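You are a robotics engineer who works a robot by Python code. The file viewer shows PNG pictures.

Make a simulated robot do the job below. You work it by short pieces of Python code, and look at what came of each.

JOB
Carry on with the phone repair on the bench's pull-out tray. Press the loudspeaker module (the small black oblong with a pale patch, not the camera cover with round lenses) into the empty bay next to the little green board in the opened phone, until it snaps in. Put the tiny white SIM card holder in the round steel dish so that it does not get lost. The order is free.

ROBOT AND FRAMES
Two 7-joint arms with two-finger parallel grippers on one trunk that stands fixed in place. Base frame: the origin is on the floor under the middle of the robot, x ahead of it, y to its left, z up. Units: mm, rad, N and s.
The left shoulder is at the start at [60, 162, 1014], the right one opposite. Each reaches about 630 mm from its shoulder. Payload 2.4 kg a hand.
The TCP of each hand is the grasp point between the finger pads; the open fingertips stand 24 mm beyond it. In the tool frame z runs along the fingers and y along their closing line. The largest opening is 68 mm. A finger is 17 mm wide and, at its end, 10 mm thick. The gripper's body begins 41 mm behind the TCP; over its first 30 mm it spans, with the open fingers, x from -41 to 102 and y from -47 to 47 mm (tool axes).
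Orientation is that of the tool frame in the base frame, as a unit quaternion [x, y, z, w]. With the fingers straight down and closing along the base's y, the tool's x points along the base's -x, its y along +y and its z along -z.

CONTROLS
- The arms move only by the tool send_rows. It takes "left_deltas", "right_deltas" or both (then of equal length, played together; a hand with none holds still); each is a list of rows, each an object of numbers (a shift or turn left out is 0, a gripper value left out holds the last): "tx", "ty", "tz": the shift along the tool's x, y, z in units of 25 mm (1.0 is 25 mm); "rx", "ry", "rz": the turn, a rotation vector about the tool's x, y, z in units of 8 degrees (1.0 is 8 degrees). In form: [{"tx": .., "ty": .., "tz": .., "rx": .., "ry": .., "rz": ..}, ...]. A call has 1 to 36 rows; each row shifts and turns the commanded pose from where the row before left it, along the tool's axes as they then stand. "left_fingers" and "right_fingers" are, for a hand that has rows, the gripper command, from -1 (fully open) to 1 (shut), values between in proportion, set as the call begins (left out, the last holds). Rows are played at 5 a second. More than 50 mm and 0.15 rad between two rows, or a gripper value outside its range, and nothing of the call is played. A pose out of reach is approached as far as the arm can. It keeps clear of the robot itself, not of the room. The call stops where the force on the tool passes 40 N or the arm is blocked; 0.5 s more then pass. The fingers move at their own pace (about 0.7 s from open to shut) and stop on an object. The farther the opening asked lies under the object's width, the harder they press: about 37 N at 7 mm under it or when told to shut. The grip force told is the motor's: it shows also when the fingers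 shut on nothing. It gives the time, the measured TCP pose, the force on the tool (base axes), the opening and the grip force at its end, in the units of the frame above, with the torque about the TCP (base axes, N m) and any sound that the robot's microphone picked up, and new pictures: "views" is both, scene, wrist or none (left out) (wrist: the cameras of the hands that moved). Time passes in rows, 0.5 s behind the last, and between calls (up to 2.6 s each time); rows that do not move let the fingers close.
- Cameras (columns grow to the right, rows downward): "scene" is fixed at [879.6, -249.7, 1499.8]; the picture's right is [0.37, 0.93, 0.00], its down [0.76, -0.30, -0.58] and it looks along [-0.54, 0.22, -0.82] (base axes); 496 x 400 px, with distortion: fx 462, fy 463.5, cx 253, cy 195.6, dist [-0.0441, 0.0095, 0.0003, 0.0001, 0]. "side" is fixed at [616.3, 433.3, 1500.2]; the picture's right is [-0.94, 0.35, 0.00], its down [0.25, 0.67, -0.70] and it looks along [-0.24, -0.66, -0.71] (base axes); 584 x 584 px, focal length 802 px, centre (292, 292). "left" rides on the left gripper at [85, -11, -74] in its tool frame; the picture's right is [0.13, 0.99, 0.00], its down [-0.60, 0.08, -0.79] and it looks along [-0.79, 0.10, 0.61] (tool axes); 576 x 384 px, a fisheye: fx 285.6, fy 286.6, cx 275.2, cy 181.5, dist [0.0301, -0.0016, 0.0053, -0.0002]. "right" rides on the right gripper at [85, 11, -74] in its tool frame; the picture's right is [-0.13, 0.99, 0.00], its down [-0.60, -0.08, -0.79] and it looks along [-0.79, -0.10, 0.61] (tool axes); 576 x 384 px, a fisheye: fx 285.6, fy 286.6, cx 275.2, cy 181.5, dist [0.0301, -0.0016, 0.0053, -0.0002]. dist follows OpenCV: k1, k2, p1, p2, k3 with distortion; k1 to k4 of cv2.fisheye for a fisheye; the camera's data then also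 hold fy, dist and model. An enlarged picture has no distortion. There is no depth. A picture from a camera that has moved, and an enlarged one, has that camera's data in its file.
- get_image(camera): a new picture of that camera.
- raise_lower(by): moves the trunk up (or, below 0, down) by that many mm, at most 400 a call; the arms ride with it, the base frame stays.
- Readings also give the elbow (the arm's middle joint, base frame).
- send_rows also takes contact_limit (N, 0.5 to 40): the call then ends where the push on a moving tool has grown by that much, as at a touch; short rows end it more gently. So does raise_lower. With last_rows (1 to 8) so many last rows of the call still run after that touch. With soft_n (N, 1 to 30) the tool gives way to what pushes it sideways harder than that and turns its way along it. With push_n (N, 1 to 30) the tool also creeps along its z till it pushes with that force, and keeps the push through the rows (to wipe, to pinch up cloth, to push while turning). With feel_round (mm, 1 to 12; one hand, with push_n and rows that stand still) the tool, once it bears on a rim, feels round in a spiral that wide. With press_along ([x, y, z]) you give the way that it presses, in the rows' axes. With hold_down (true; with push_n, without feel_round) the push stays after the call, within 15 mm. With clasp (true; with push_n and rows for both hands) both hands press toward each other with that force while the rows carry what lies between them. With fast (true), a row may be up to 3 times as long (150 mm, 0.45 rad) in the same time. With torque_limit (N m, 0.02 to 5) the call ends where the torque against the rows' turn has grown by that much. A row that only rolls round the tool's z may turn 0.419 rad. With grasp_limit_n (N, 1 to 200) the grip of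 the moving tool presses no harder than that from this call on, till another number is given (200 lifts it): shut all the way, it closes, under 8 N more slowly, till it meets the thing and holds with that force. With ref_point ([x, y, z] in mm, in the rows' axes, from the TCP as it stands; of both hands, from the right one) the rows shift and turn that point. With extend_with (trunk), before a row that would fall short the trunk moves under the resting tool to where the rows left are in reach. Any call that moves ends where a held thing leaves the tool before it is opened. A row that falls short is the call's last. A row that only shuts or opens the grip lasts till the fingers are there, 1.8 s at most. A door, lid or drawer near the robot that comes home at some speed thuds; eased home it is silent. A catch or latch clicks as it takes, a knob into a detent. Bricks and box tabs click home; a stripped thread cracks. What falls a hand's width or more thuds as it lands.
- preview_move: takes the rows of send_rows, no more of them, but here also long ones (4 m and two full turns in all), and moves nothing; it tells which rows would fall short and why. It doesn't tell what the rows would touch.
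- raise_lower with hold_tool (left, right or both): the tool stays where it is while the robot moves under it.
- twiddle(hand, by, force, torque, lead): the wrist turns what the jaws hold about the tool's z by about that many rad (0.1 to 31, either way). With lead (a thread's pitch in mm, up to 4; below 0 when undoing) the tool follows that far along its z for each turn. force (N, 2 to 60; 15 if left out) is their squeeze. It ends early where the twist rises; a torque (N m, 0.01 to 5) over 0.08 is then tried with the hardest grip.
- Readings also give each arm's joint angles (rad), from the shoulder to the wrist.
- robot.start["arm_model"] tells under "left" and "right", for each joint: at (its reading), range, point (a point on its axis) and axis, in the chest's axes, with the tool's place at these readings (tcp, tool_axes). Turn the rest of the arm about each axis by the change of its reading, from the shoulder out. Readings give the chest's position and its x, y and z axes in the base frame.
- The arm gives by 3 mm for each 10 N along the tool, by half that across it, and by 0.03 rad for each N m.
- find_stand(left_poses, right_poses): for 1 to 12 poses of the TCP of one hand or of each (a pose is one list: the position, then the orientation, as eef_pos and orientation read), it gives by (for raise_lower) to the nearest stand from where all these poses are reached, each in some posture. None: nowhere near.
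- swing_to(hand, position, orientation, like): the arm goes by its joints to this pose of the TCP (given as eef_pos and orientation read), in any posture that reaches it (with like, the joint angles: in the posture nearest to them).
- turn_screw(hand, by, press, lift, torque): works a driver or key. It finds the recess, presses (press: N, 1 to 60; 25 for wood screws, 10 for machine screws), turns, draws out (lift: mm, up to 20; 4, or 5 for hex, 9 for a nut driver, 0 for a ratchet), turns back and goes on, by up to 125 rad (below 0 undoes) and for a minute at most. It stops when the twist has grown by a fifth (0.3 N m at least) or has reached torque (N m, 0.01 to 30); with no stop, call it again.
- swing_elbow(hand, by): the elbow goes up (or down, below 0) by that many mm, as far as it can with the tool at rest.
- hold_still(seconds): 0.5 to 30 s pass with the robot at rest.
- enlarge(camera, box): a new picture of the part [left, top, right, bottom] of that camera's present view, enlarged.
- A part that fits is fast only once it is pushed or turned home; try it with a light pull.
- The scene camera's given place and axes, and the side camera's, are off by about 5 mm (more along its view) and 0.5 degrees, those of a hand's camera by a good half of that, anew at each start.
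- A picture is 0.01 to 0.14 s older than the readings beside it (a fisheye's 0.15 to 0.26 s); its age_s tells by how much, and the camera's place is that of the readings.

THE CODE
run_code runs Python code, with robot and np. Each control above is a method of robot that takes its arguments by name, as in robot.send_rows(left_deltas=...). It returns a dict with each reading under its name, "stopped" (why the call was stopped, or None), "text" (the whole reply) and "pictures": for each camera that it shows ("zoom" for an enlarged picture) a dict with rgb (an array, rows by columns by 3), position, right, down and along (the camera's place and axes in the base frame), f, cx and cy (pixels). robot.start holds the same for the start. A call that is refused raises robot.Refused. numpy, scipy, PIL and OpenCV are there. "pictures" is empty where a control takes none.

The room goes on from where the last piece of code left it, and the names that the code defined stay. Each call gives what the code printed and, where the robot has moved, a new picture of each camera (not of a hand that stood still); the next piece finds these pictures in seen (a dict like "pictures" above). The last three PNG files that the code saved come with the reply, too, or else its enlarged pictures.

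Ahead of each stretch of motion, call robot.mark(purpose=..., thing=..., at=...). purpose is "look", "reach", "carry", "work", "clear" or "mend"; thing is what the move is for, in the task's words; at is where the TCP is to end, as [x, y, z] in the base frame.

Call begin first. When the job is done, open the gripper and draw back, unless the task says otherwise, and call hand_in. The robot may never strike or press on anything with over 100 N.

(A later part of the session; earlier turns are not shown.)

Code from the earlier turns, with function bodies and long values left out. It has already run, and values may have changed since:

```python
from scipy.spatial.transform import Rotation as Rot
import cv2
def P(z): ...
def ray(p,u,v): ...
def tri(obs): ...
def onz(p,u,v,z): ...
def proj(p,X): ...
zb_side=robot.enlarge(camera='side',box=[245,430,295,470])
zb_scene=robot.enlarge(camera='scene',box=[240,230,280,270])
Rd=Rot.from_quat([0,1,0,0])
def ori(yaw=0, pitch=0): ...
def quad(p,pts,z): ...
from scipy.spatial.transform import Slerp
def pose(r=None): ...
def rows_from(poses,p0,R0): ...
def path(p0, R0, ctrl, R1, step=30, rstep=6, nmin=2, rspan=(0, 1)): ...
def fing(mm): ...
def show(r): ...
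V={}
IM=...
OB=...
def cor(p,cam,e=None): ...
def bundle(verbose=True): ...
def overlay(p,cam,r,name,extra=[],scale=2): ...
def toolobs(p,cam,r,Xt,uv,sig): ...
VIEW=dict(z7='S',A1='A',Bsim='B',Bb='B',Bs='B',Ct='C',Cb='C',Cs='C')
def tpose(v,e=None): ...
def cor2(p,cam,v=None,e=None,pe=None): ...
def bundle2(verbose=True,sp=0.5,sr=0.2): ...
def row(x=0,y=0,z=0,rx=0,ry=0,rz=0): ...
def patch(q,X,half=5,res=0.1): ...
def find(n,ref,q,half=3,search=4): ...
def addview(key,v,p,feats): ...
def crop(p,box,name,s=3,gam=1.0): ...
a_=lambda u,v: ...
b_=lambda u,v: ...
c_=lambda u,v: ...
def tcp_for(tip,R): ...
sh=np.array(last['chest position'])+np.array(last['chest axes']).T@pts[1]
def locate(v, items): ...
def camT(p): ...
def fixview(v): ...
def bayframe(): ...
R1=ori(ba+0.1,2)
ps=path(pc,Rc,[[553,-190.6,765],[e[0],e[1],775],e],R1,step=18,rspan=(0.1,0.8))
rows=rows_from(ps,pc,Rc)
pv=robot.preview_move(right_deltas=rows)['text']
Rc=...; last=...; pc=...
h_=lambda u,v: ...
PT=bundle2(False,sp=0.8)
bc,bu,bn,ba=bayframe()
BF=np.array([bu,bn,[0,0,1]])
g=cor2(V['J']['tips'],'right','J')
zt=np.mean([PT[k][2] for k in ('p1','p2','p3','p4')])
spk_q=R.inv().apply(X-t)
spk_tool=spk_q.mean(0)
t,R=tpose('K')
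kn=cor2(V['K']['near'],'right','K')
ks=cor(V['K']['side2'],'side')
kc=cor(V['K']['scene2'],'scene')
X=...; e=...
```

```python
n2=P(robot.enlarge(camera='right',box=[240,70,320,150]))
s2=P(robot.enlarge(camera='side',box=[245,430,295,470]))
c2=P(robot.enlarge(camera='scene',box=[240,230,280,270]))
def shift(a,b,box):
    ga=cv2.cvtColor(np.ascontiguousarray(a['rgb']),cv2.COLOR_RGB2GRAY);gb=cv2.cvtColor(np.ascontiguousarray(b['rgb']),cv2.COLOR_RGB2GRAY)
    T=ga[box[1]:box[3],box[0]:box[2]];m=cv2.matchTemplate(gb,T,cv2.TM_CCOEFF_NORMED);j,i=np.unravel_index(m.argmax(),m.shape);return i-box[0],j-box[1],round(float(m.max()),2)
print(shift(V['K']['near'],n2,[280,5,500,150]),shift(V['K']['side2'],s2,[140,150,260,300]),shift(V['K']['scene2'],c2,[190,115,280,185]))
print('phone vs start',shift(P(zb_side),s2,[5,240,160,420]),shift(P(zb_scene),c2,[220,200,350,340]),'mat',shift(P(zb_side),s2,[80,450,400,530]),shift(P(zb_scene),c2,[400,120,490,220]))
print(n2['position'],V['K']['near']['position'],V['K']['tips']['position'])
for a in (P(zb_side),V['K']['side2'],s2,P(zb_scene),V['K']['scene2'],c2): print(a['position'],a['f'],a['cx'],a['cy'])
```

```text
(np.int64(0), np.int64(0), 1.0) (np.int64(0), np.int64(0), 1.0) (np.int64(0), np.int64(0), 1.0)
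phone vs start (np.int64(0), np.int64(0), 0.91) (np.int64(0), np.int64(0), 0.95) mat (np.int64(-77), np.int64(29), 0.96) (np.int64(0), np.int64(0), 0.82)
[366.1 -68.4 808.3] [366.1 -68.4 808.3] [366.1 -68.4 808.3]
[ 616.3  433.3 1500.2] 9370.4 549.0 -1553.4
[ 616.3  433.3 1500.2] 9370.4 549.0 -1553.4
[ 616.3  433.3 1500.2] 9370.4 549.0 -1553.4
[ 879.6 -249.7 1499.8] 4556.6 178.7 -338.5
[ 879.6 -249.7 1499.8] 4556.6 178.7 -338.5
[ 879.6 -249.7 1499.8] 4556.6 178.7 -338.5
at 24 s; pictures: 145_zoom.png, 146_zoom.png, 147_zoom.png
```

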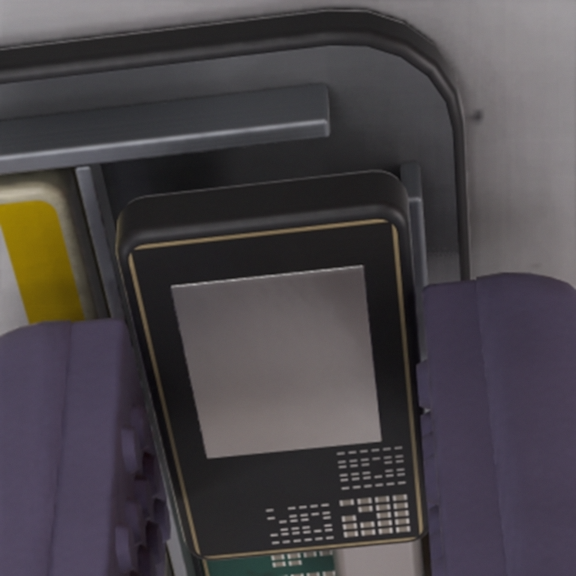

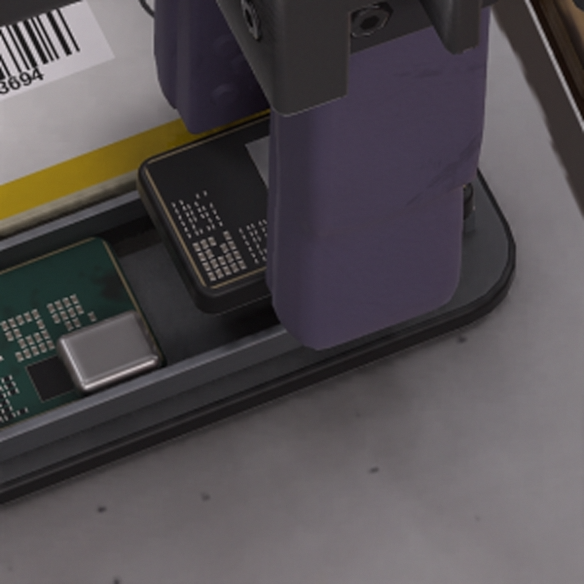

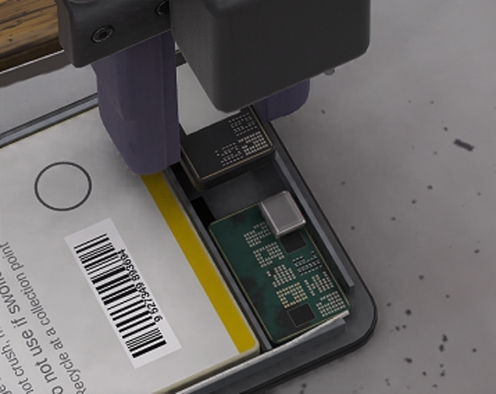

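```python
def step(d,n=3,still=2,rz=0,**kw):
    global last,pc,Rc
    e=pc+BF.T@np.array(d,float);R1=Rot.from_euler('z',rz,degrees=True)*Rc;sl=Slerp([0,1],Rot.concatenate([Rc,R1]))
    ps=[(pc+(e-pc)*(i+1)/n,sl((i+1)/n)) for i in range(n)]
    last=robot.send_rows(right_deltas=rows_from(ps,pc,Rc)+[row()]*still,**kw);pc,Rc=ps[-1]
    print({k:last[k] for k in last if k in('stopped','time','right_eef_pos','right_wrist_force','right_mean force','right_opening','right_grip_force','right_ft_torque') or 'sound' in k})
def look(v):
    V[v]=dict(r=last)
    V[v]['tips']=P(robot.enlarge(camera='right',box=[205,55,355,185]))
    V[v]['near']=P(robot.enlarge(camera='right',box=[240,70,320,150]))
    V[v]['side2']=P(robot.enlarge(camera='side',box=[245,430,295,470]))
    V[v]['scene2']=P(robot.enlarge(camera='scene',box=[240,230,280,270]))
    fixview(v)
def track(a,b,uv,r=14,s=70):
    ga=cv2.cvtColor(np.ascontiguousarray(a['rgb']),cv2.COLOR_RGB2GRAY).astype(np.float32);gb=cv2.cvtColor(np.ascontiguousarray(b['rgb']),cv2.COLOR_RGB2GRAY).astype(np.float32)
    T=cv2.getRectSubPix(ga,(2*r+1,2*r+1),tuple(map(float,uv)));I=cv2.getRectSubPix(gb,(2*(r+s)+1,)*2,tuple(map(float,uv)))
    m=cv2.resize(cv2.matchTemplate(I,T,cv2.TM_CCOEFF_NORMED),None,fx=5,fy=5,interpolation=cv2.INTER_CUBIC);j,i=np.unravel_index(m.argmax(),m.shape)
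    return np.array(uv)+(np.array([i,j])+.5)/5-.5-s,float(m.max())
def measure(v):
    locate(v,[(V[v]['near'],[('swEnd','Kn',1.5),('speck6','Kn',1),('ribEnd','Kn',1.2)]),(V[v]['tips'],[('circle','Kt',5.5),('gchip','Kt',3),('speck7','Kt',1.5)])])
    t,R=tpose(v);print('hand camera: centre',BF@(t+R.apply(spk_tool)-bc))
    a,s1=track(V['K']['side2'],V[v]['side2'],(205,240),35);b,s2=track(V['K']['scene2'],V[v]['scene2'],(240,147),18)
    da=a-(205,240);db=b-(240,147)
    L=tri([(ks,*(h_(289,326)+da)),(kc,*(h_(398,363)+db))]);Rr=tri([(ks,*(h_(420,579)+da)),(kc,*(h_(547,297)+db))])
    print('fixed cameras: centre',BF@((L[0]+Rr[0])/2-bc)-[13.75,0,0],L[1],Rr[1],round(s1,2),round(s2,2))
robot.mark(purpose='carry',thing='loudspeaker module',at=[456.5,-73.1,735.1])
step([0,-0.1,-2.4]);look('L');measure('L')
```

```text
{'stopped': None, 'time': 25.0, 'right_eef_pos': [454.8, -72.8, 735.0], 'right_wrist_force': [-0.2, 0.1, -0.5], 'right_mean force': [0.35, -0.1, 0.35], 'right_ft_torque': [0.02, 0.01, 0.01], 'right_opening': 17.4, 'right_grip_force': 9.3}
L [ 1.31  0.23  0.51 -0.01 -0.02 -0.02] [('swEnd', 0.6), ('speck6', 0.3), ('ribEnd', 0.6), ('circle', 0.4), ('gchip', 0.1), ('speck7', 0.4)]
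tcp [454.39 -73.31 735.98] tip [455.32 -73.18 712.  ] [ 4.21 -2.21  0.3 ]
hand camera: centre [-2.04  0.08 10.05]
fixed cameras: centre [-1.23  0.1   8.88] [0.16, 0.16] [0.23, 0.23] 0.99 0.98
at 25 s; pictures: scene, side, 150_zoom.png, 151_zoom.png, 152_zoom.png
```

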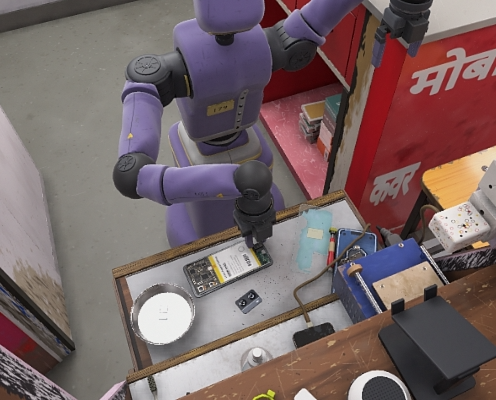

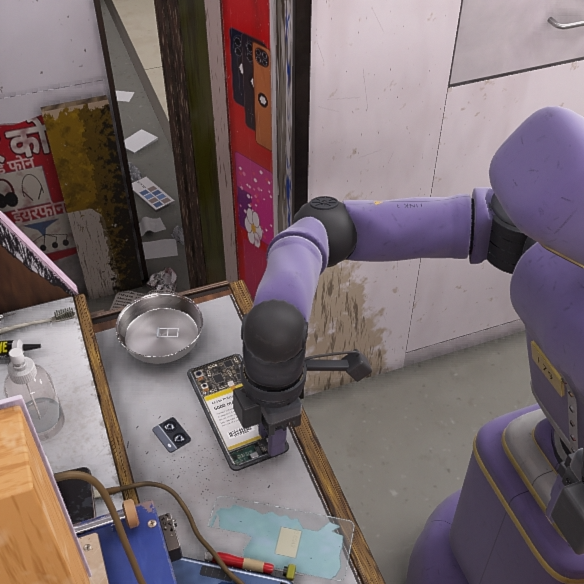

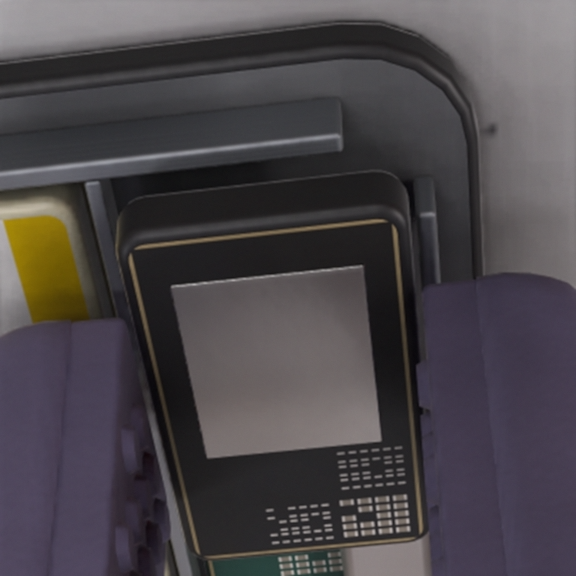

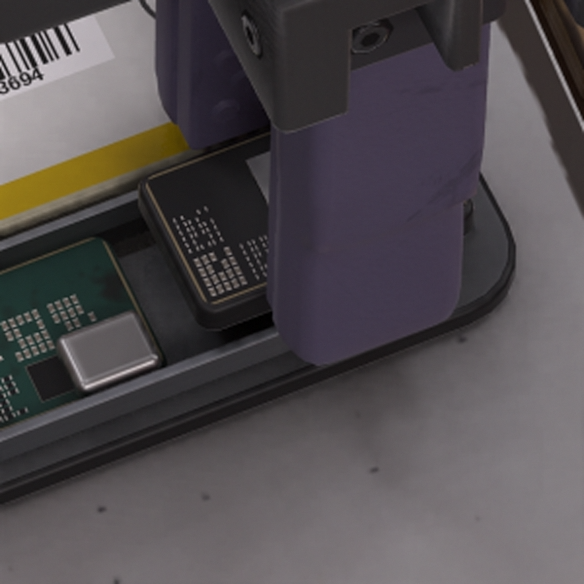

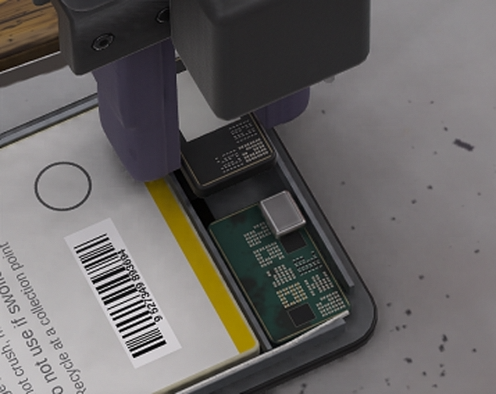

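```python
robot.mark(purpose='carry',thing='loudspeaker module',at=[456.5,-73.1,730.5])
ds=[[0.8,0,-0.2],[0.6,-0.05,-0.4]]+[[0,0,-0.45]]*12
ps=[(pc+BF.T@d,Rc) for d in np.cumsum(ds,0)]
last=robot.send_rows(right_deltas=rows_from(ps,pc,Rc),contact_limit=3.0)
print(last['text'])
look('M');measure('M')
```

```text
time: 28.1
left_eef_pos: [326.1, 257.9, 978.8]
left_orientation: [-0.001, 1.0, -0.001, -0.001]
left_wrist_force: [-0.1, -0.3, -0.2]
left_ft_torque: [0.01, 0.03, 0.01]
left_opening: 68.0
left_grip_force: 0.0
left_joint angles: [0.185, 2.375, 0.654, 1.457, 2.398, -1.984, 0.401]
left_elbow: [135.0, 318.6, 1040.8]
right_eef_pos: [457.0, -70.6, 732.0]
right_orientation: [-0.036, 0.999, 0.002, 0.021]
right_wrist_force: [-0.2, 0.2, 0.7]
right_ft_torque: [0.0, 0.03, 0.03]
right_opening: 17.4
right_grip_force: 9.8
right_joint angles: [1.792, 0.473, -1.29, 1.557, 1.456, -1.787, 0.983]
right_elbow: [317.7, -250.0, 848.4]
right joints allow a turn about the tool's z of: [2.094, -3.84]
trunk travel left (down, up): [-79.0, 771.0]
chest position: [78.3, 0.4, 864.0]
chest axes: [[0.9531, -0.0003, -0.3027], [0.0, 1.0, -0.0009], [0.3027, 0.0008, 0.9531]]
stopped in row 13 (right hand): the force on the tool changed by as much as was asked; the commanded pose now lies on the row's line, as far along as the tool got
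M [ 0.79 -1.97  0.46 -0.09  0.04  0.03] [('swEnd', 0.4), ('speck6', 0.3), ('ribEnd', 0.6), ('circle', 0.5), ('gchip', 0.2), ('speck7', 0.3)]
tcp [455.89 -72.8  732.28] tip [456.83 -72.74 708.3 ] [ 4.27 -2.24  0.14]
hand camera: centre [-0.5   0.41  6.34]
fixed cameras: centre [0.14 0.36 5.55] [0.13, 0.13] [0.22, 0.22] 0.96 0.91
at 28 s; pictures: scene, right, side, 156_zoom.png, 157_zoom.png, 158_zoom.png
```

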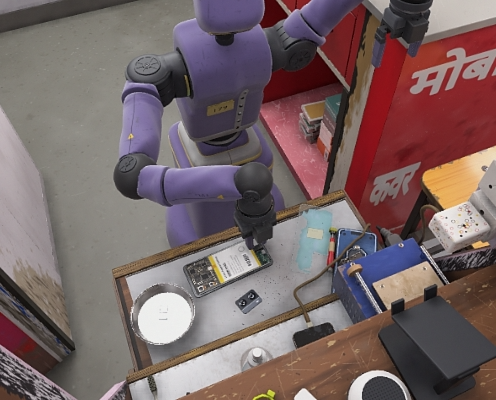

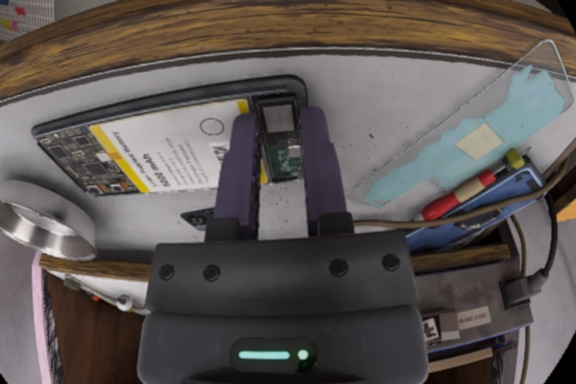

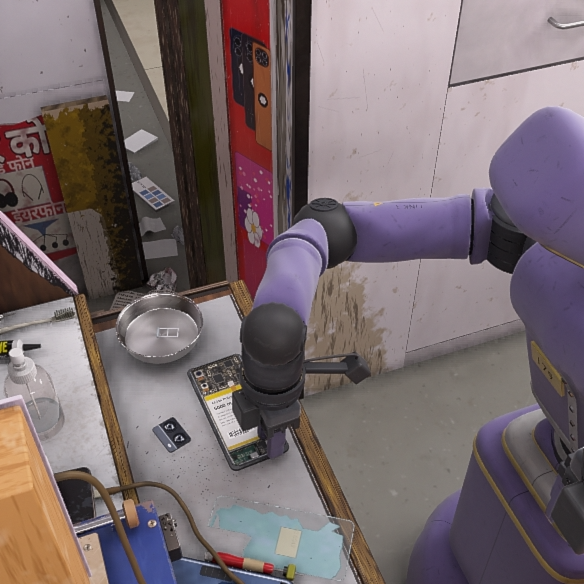

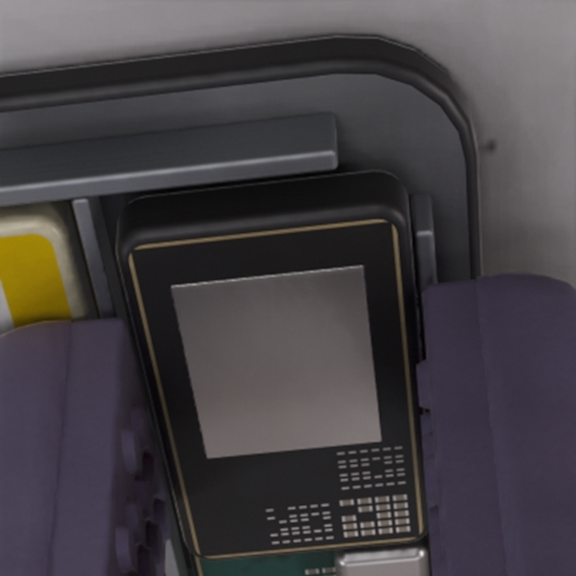

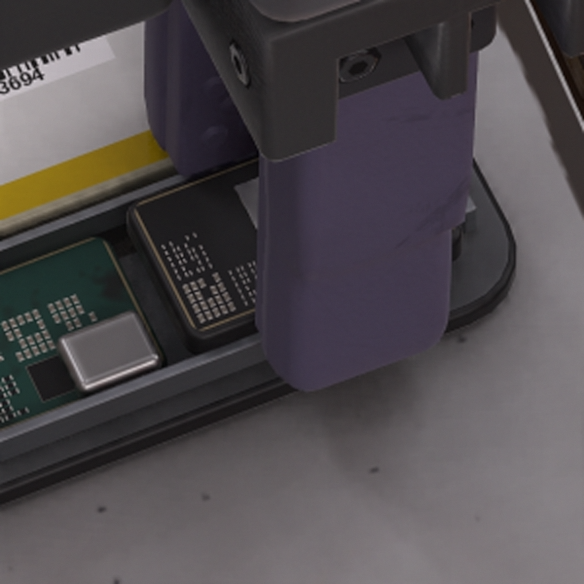

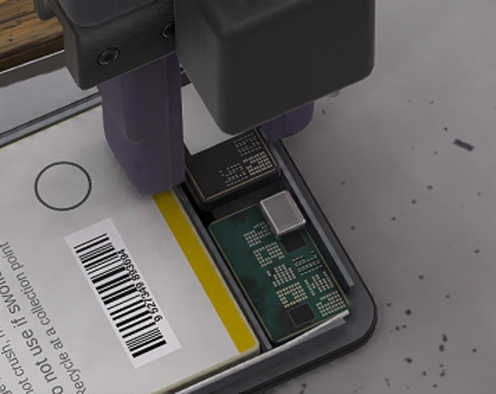

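```python
pc=np.array([456.5,-72.8,731.7]);Rc=ori(4.2,2.2)
R1=ori(4.1,0);e=np.array([456.9,-72.8,737.0])
robot.mark(purpose='clear',thing='loudspeaker module',at=[float(a) for a in e])
p1=pc+[0,0,0.2]
ps=[(p1,Rc)]*4+path(p1,Rc,[p1+[0,0,3],e],R1,step=3,rspan=(0.3,1))
last=robot.send_rows(right_deltas=rows_from(ps,pc,Rc),right_fingers=fing(23));pc,Rc=ps[-1]
print(last['text'][300:])
look('N');measure('N')
```

```text
18.0, 1040.9]
right_eef_pos: [456.1, -72.6, 739.4]
right_orientation: [-0.032, 0.999, -0.001, 0.0]
right_wrist_force: [0.2, -0.7, -0.4]
right_ft_torque: [-0.04, -0.04, 0.01]
right_opening: 23.3
right_grip_force: 0.0
right_joint angles: [1.854, 0.461, -1.347, 1.501, 1.532, -1.78, 0.97]
right_elbow: [317.5, -244.8, 861.0]
right joints allow a turn about the tool's z of: [2.094, -3.84]
trunk travel left (down, up): [-79.0, 771.0]
chest position: [78.5, 0.5, 863.6]
chest axes: [[0.9529, -0.0003, -0.3032], [0.0, 1.0, -0.001], [0.3032, 0.0009, 0.9529]]
N [-0.29 -0.43  1.02 -0.16 -0.17  0.12] [('swEnd', 0.8), ('speck6', 0.5), ('ribEnd', 0.3), ('circle', 0.7), ('gchip', 0.9), ('speck7', 0.4)]
tcp [456.12 -72.98 738.34] tip [456.17 -73.03 714.34] [ 3.89 -0.11 -0.12]
hand camera: centre [-1.14  0.18 12.4 ]
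fixed cameras: centre [0.23 0.02 4.97] [0.12, 0.12] [0.21, 0.21] 0.99 0.92
at 30 s; pictures: scene, right, side, 162_zoom.png, 163_zoom.png, 164_zoom.png
```

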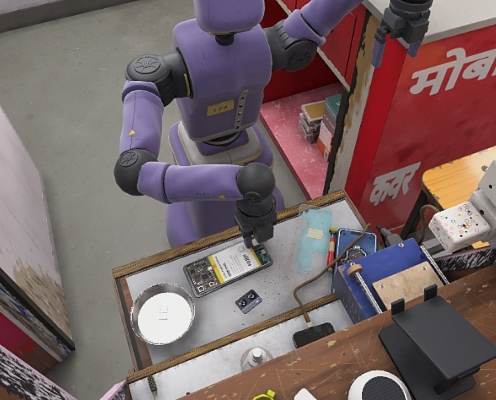

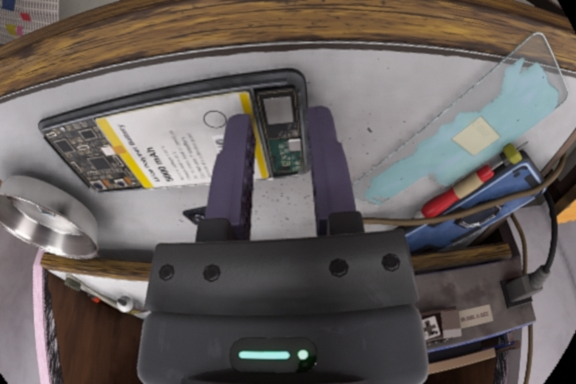

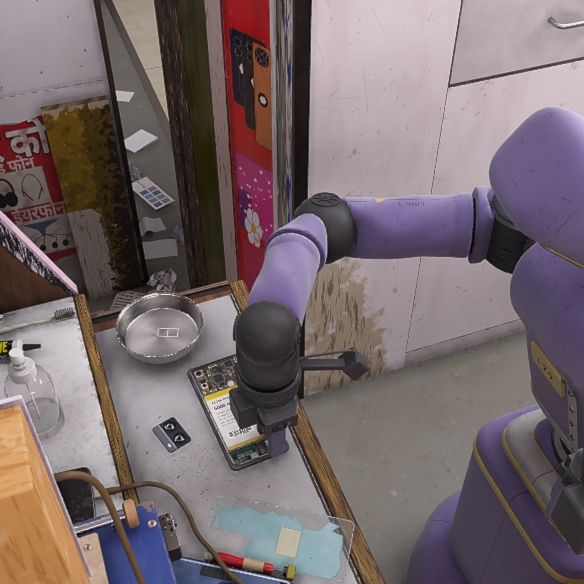

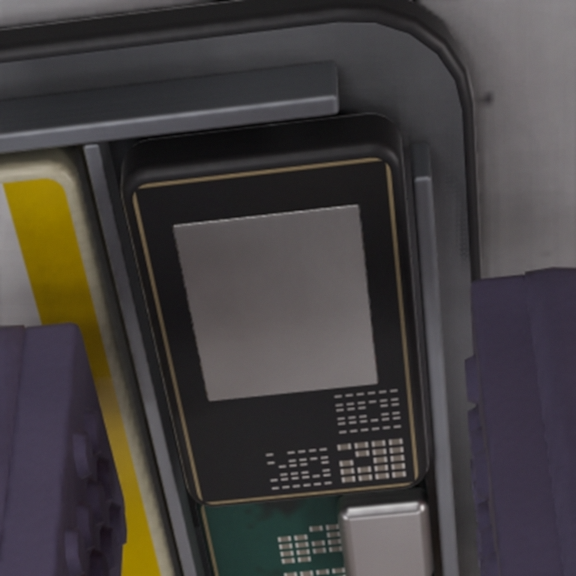

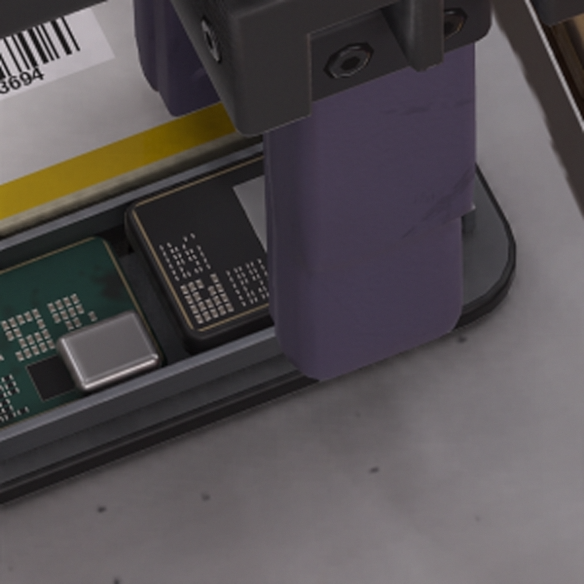

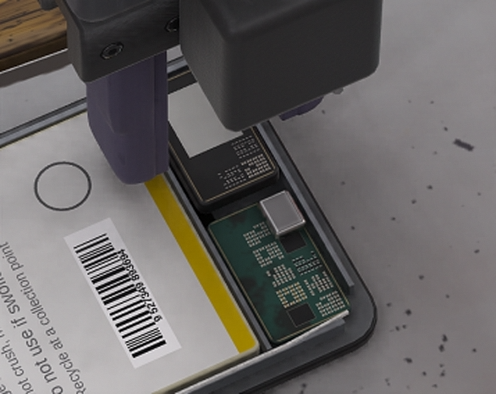

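```python
robot.mark(purpose='work',thing='loudspeaker module',at=[456.9,-72.7,731])
ds=[[0.15,0.08,-0.7]]*5
ps=[(pc+BF.T@d,Rc) for d in np.cumsum(ds,0)]
last=robot.send_rows(right_deltas=rows_from(ps,pc,Rc),right_fingers=1);pc=ps[-1][0]
print(last['right_eef_pos'],last['right_opening'],last['right_wrist_force'])
if last['right_opening']<2:
    last=robot.send_rows(right_deltas=[row(z=0.6)]*15,contact_limit=14)
    print(last['text'][300:])
look('O');measure('O')
```

```text
[457.2, -73.1, 733.0] 0.6 [-0.5, 0.2, -0.2]
1042.2]
right_eef_pos: [459.1, -72.5, 730.0]
right_orientation: [-0.033, 0.999, 0.0, -0.001]
right_wrist_force: [0.7, -0.6, 1.8]
right_ft_torque: [0.01, -0.04, 0.03]
right_opening: 0.6
right_grip_force: 0.1
right_joint angles: [1.834, 0.456, -1.349, 1.492, 1.517, -1.768, 0.96]
right_elbow: [321.7, -244.7, 856.7]
right joints allow a turn about the tool's z of: [2.094, -3.84]
trunk travel left (down, up): [-79.0, 771.0]
chest position: [78.3, 0.4, 863.6]
chest axes: [[0.953, -0.0002, -0.303], [-0.0001, 1.0, -0.0009], [0.303, 0.0009, 0.953]]
heard: snap
stopped in row 15 (right hand): the force on the tool changed by as much as was asked; the commanded pose now lies on the row's line, as far along as the tool got
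O [-0.5  -0.64 -0.09  0.19 -0.42 -0.3 ] [('swEnd', 4.0), ('speck6', 4.2), ('ribEnd', 1.3), ('circle', 1.3), ('speck7', 0.4)]
tcp [457.59 -72.7  731.51] tip [457.74 -72.63 707.51] [ 3.44 -0.35  0.18]
hand camera: centre [0.45 0.47 5.57]
fixed cameras: centre [ 0.98 -0.4   3.72] [0.12, 0.12] [0.23, 0.23] 0.91 0.86
at 36 s; pictures: scene, right, side, 169_zoom.png, 170_zoom.png, 171_zoom.png
```

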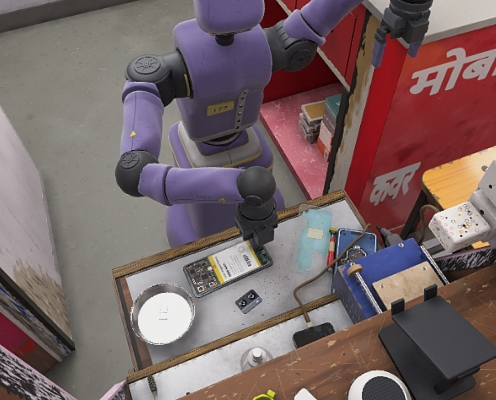

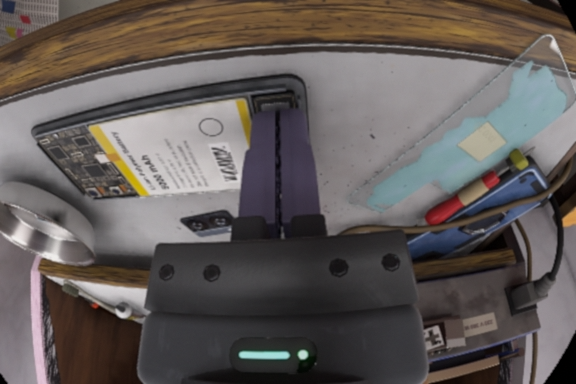

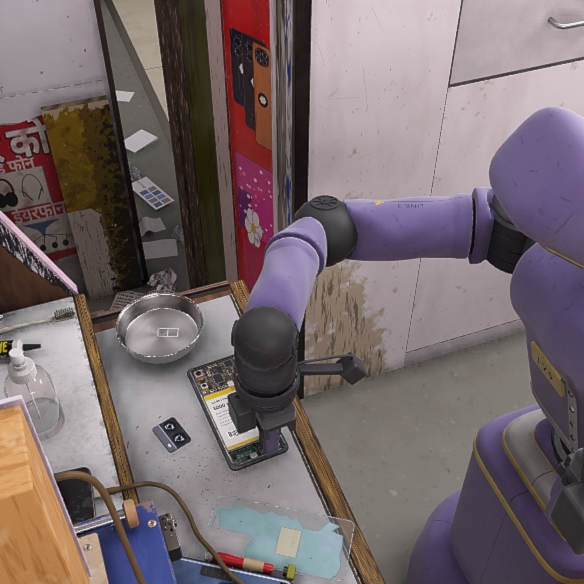

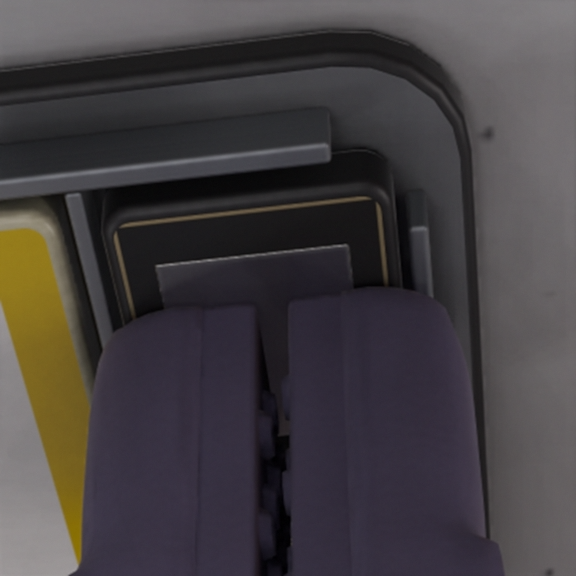

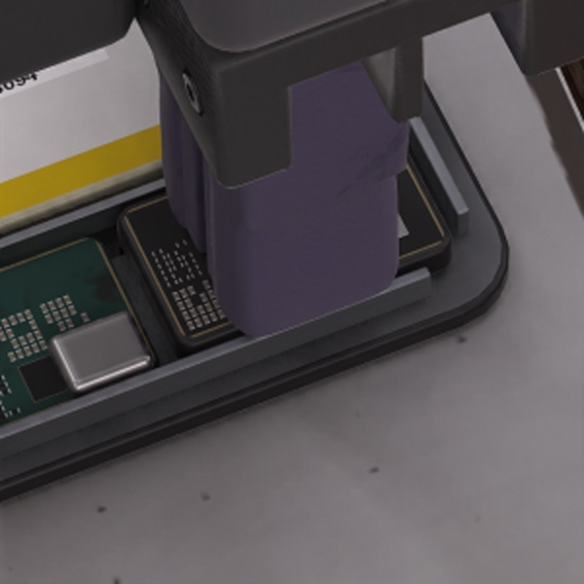

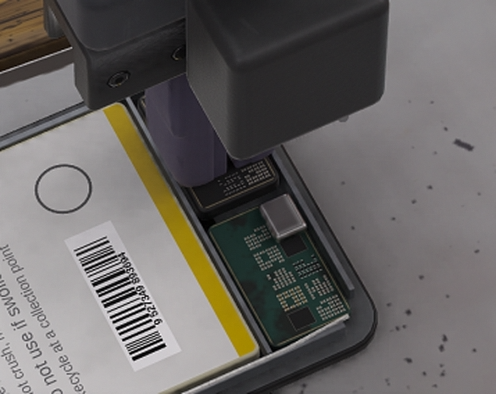

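```python
pc=np.array([458,-72.7,731.]);R1=ori(0,10);e=np.array([440,-110,820.])
p1=pc+[0,0,5]
ps=[(p1,Rc)]+path(p1,Rc,[p1+[0,0,55],e],R1,step=26,rspan=(0.2,1))
rows=rows_from(ps,pc,Rc)
pv=robot.preview_move(right_deltas=rows)['text'];print(len(rows),pv)
if pv.startswith('every'):
    robot.mark(purpose='clear',thing='loudspeaker module',at=[float(a) for a in e])
    last=robot.send_rows(right_deltas=rows,right_fingers=-1);pc,Rc=ps[-1]
    print(last['text'][300:])
    f1=P(robot.enlarge(camera='side',box=[245,430,295,470]))
    f2=P(robot.enlarge(camera='scene',box=[240,230,280,270]))
    f3=P(robot.enlarge(camera='side',box=[110,280,207,377]))
```

```text
7 every row is in reach
.5, 1042.2]
right_eef_pos: [439.3, -109.4, 820.5]
right_orientation: [0.0, 0.996, 0.001, 0.088]
right_wrist_force: [0.6, 0.5, -0.8]
right_ft_torque: [0.01, 0.02, -0.02]
right_opening: 67.7
right_grip_force: 0.1
right_joint angles: [2.107, 0.654, -1.372, 1.717, 1.649, -1.791, 1.077]
right_elbow: [293.1, -286.1, 912.6]
right joints allow a turn about the tool's z of: [1.92, -4.014]
trunk travel left (down, up): [-79.0, 771.0]
chest position: [78.1, 0.1, 864.1]
chest axes: [[0.9532, -0.0002, -0.3023], [0.0, 1.0, -0.0005], [0.3023, 0.0005, 0.9532]]
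at 38 s; pictures: scene, right, side, 175_zoom.png, 176_zoom.png, 177_zoom.png
```

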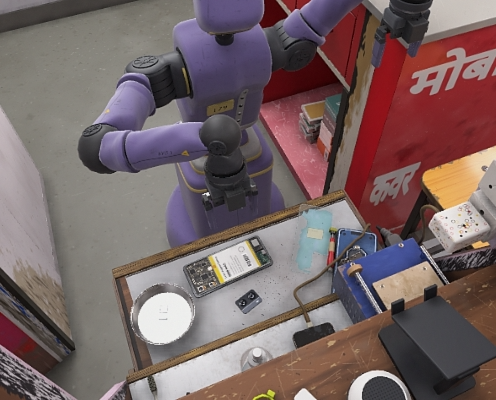

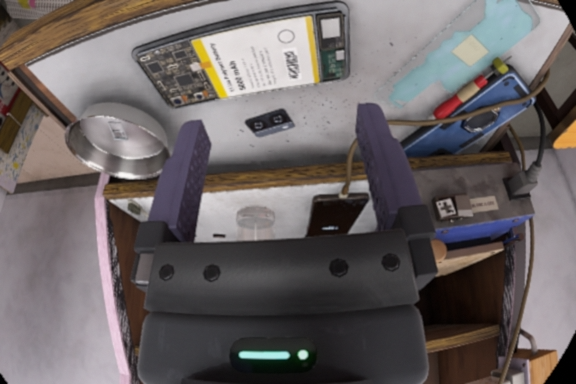

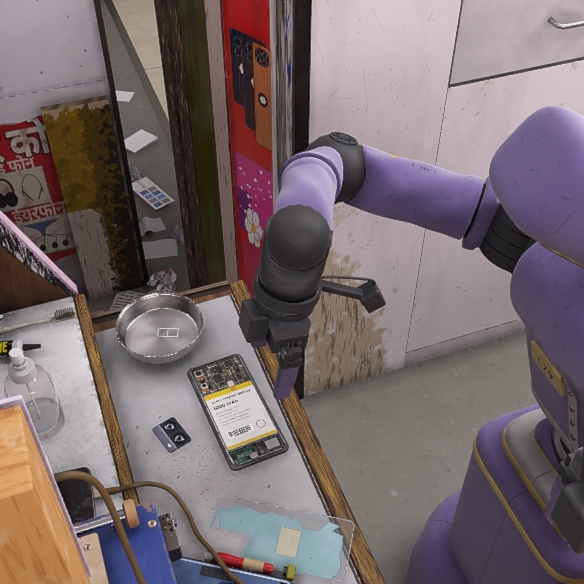

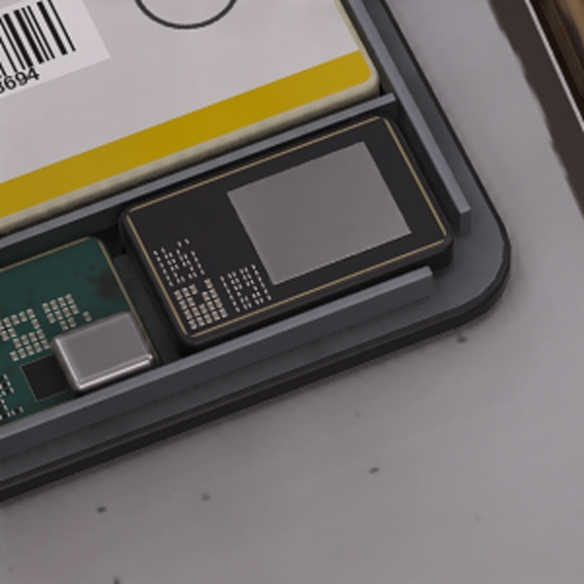

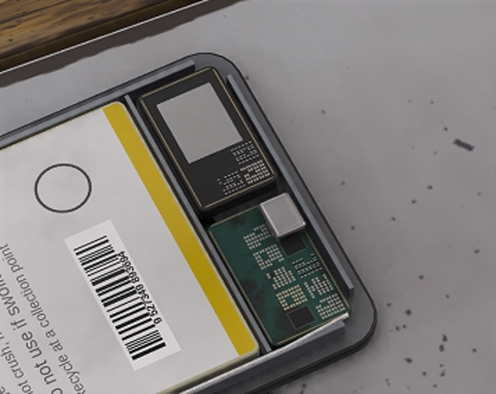

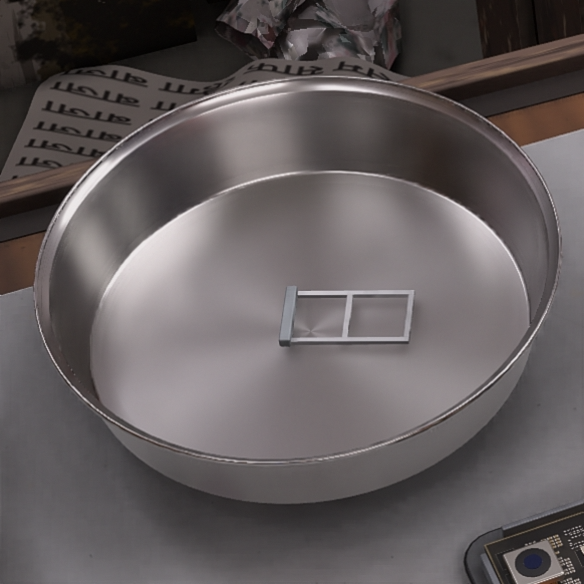

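```python
a,b=cor(f1,'side'),cor(f2,'scene')
for ua,ub in (((362,141),(156,105)),((411,233),(208,81)),((275,284),(242,139)),((227,192),(188,164))):
    X,e=tri([(a,*ua),(b,*ub)]);print(BF@(X-bc),e)
f4=robot.enlarge(camera='right',box=[300,0,370,70])
```

```text
[-10.24  -6.18   4.3 ] [0.06, 0.06]
[-10.49   5.65   4.15] [0.2, 0.2]
[4.35 5.68 4.26] [0.05, 0.05]
[ 4.43 -6.37  3.96] [0.0, 0.0]
at 38 s; pictures: 179_zoom.png
```

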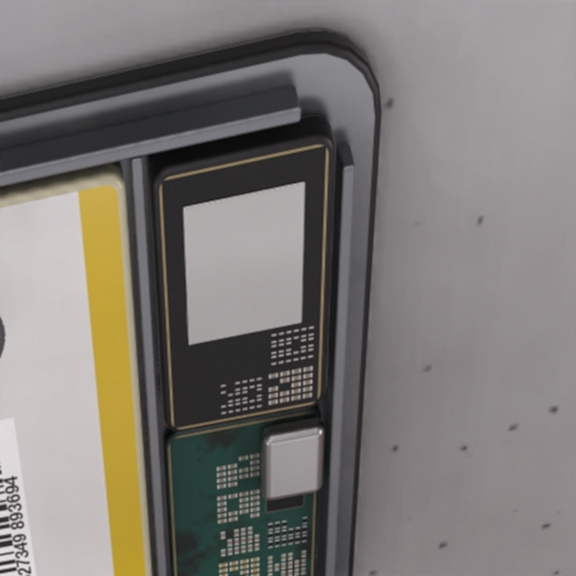

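Request:
hand_in()

```text
Handed in.
```

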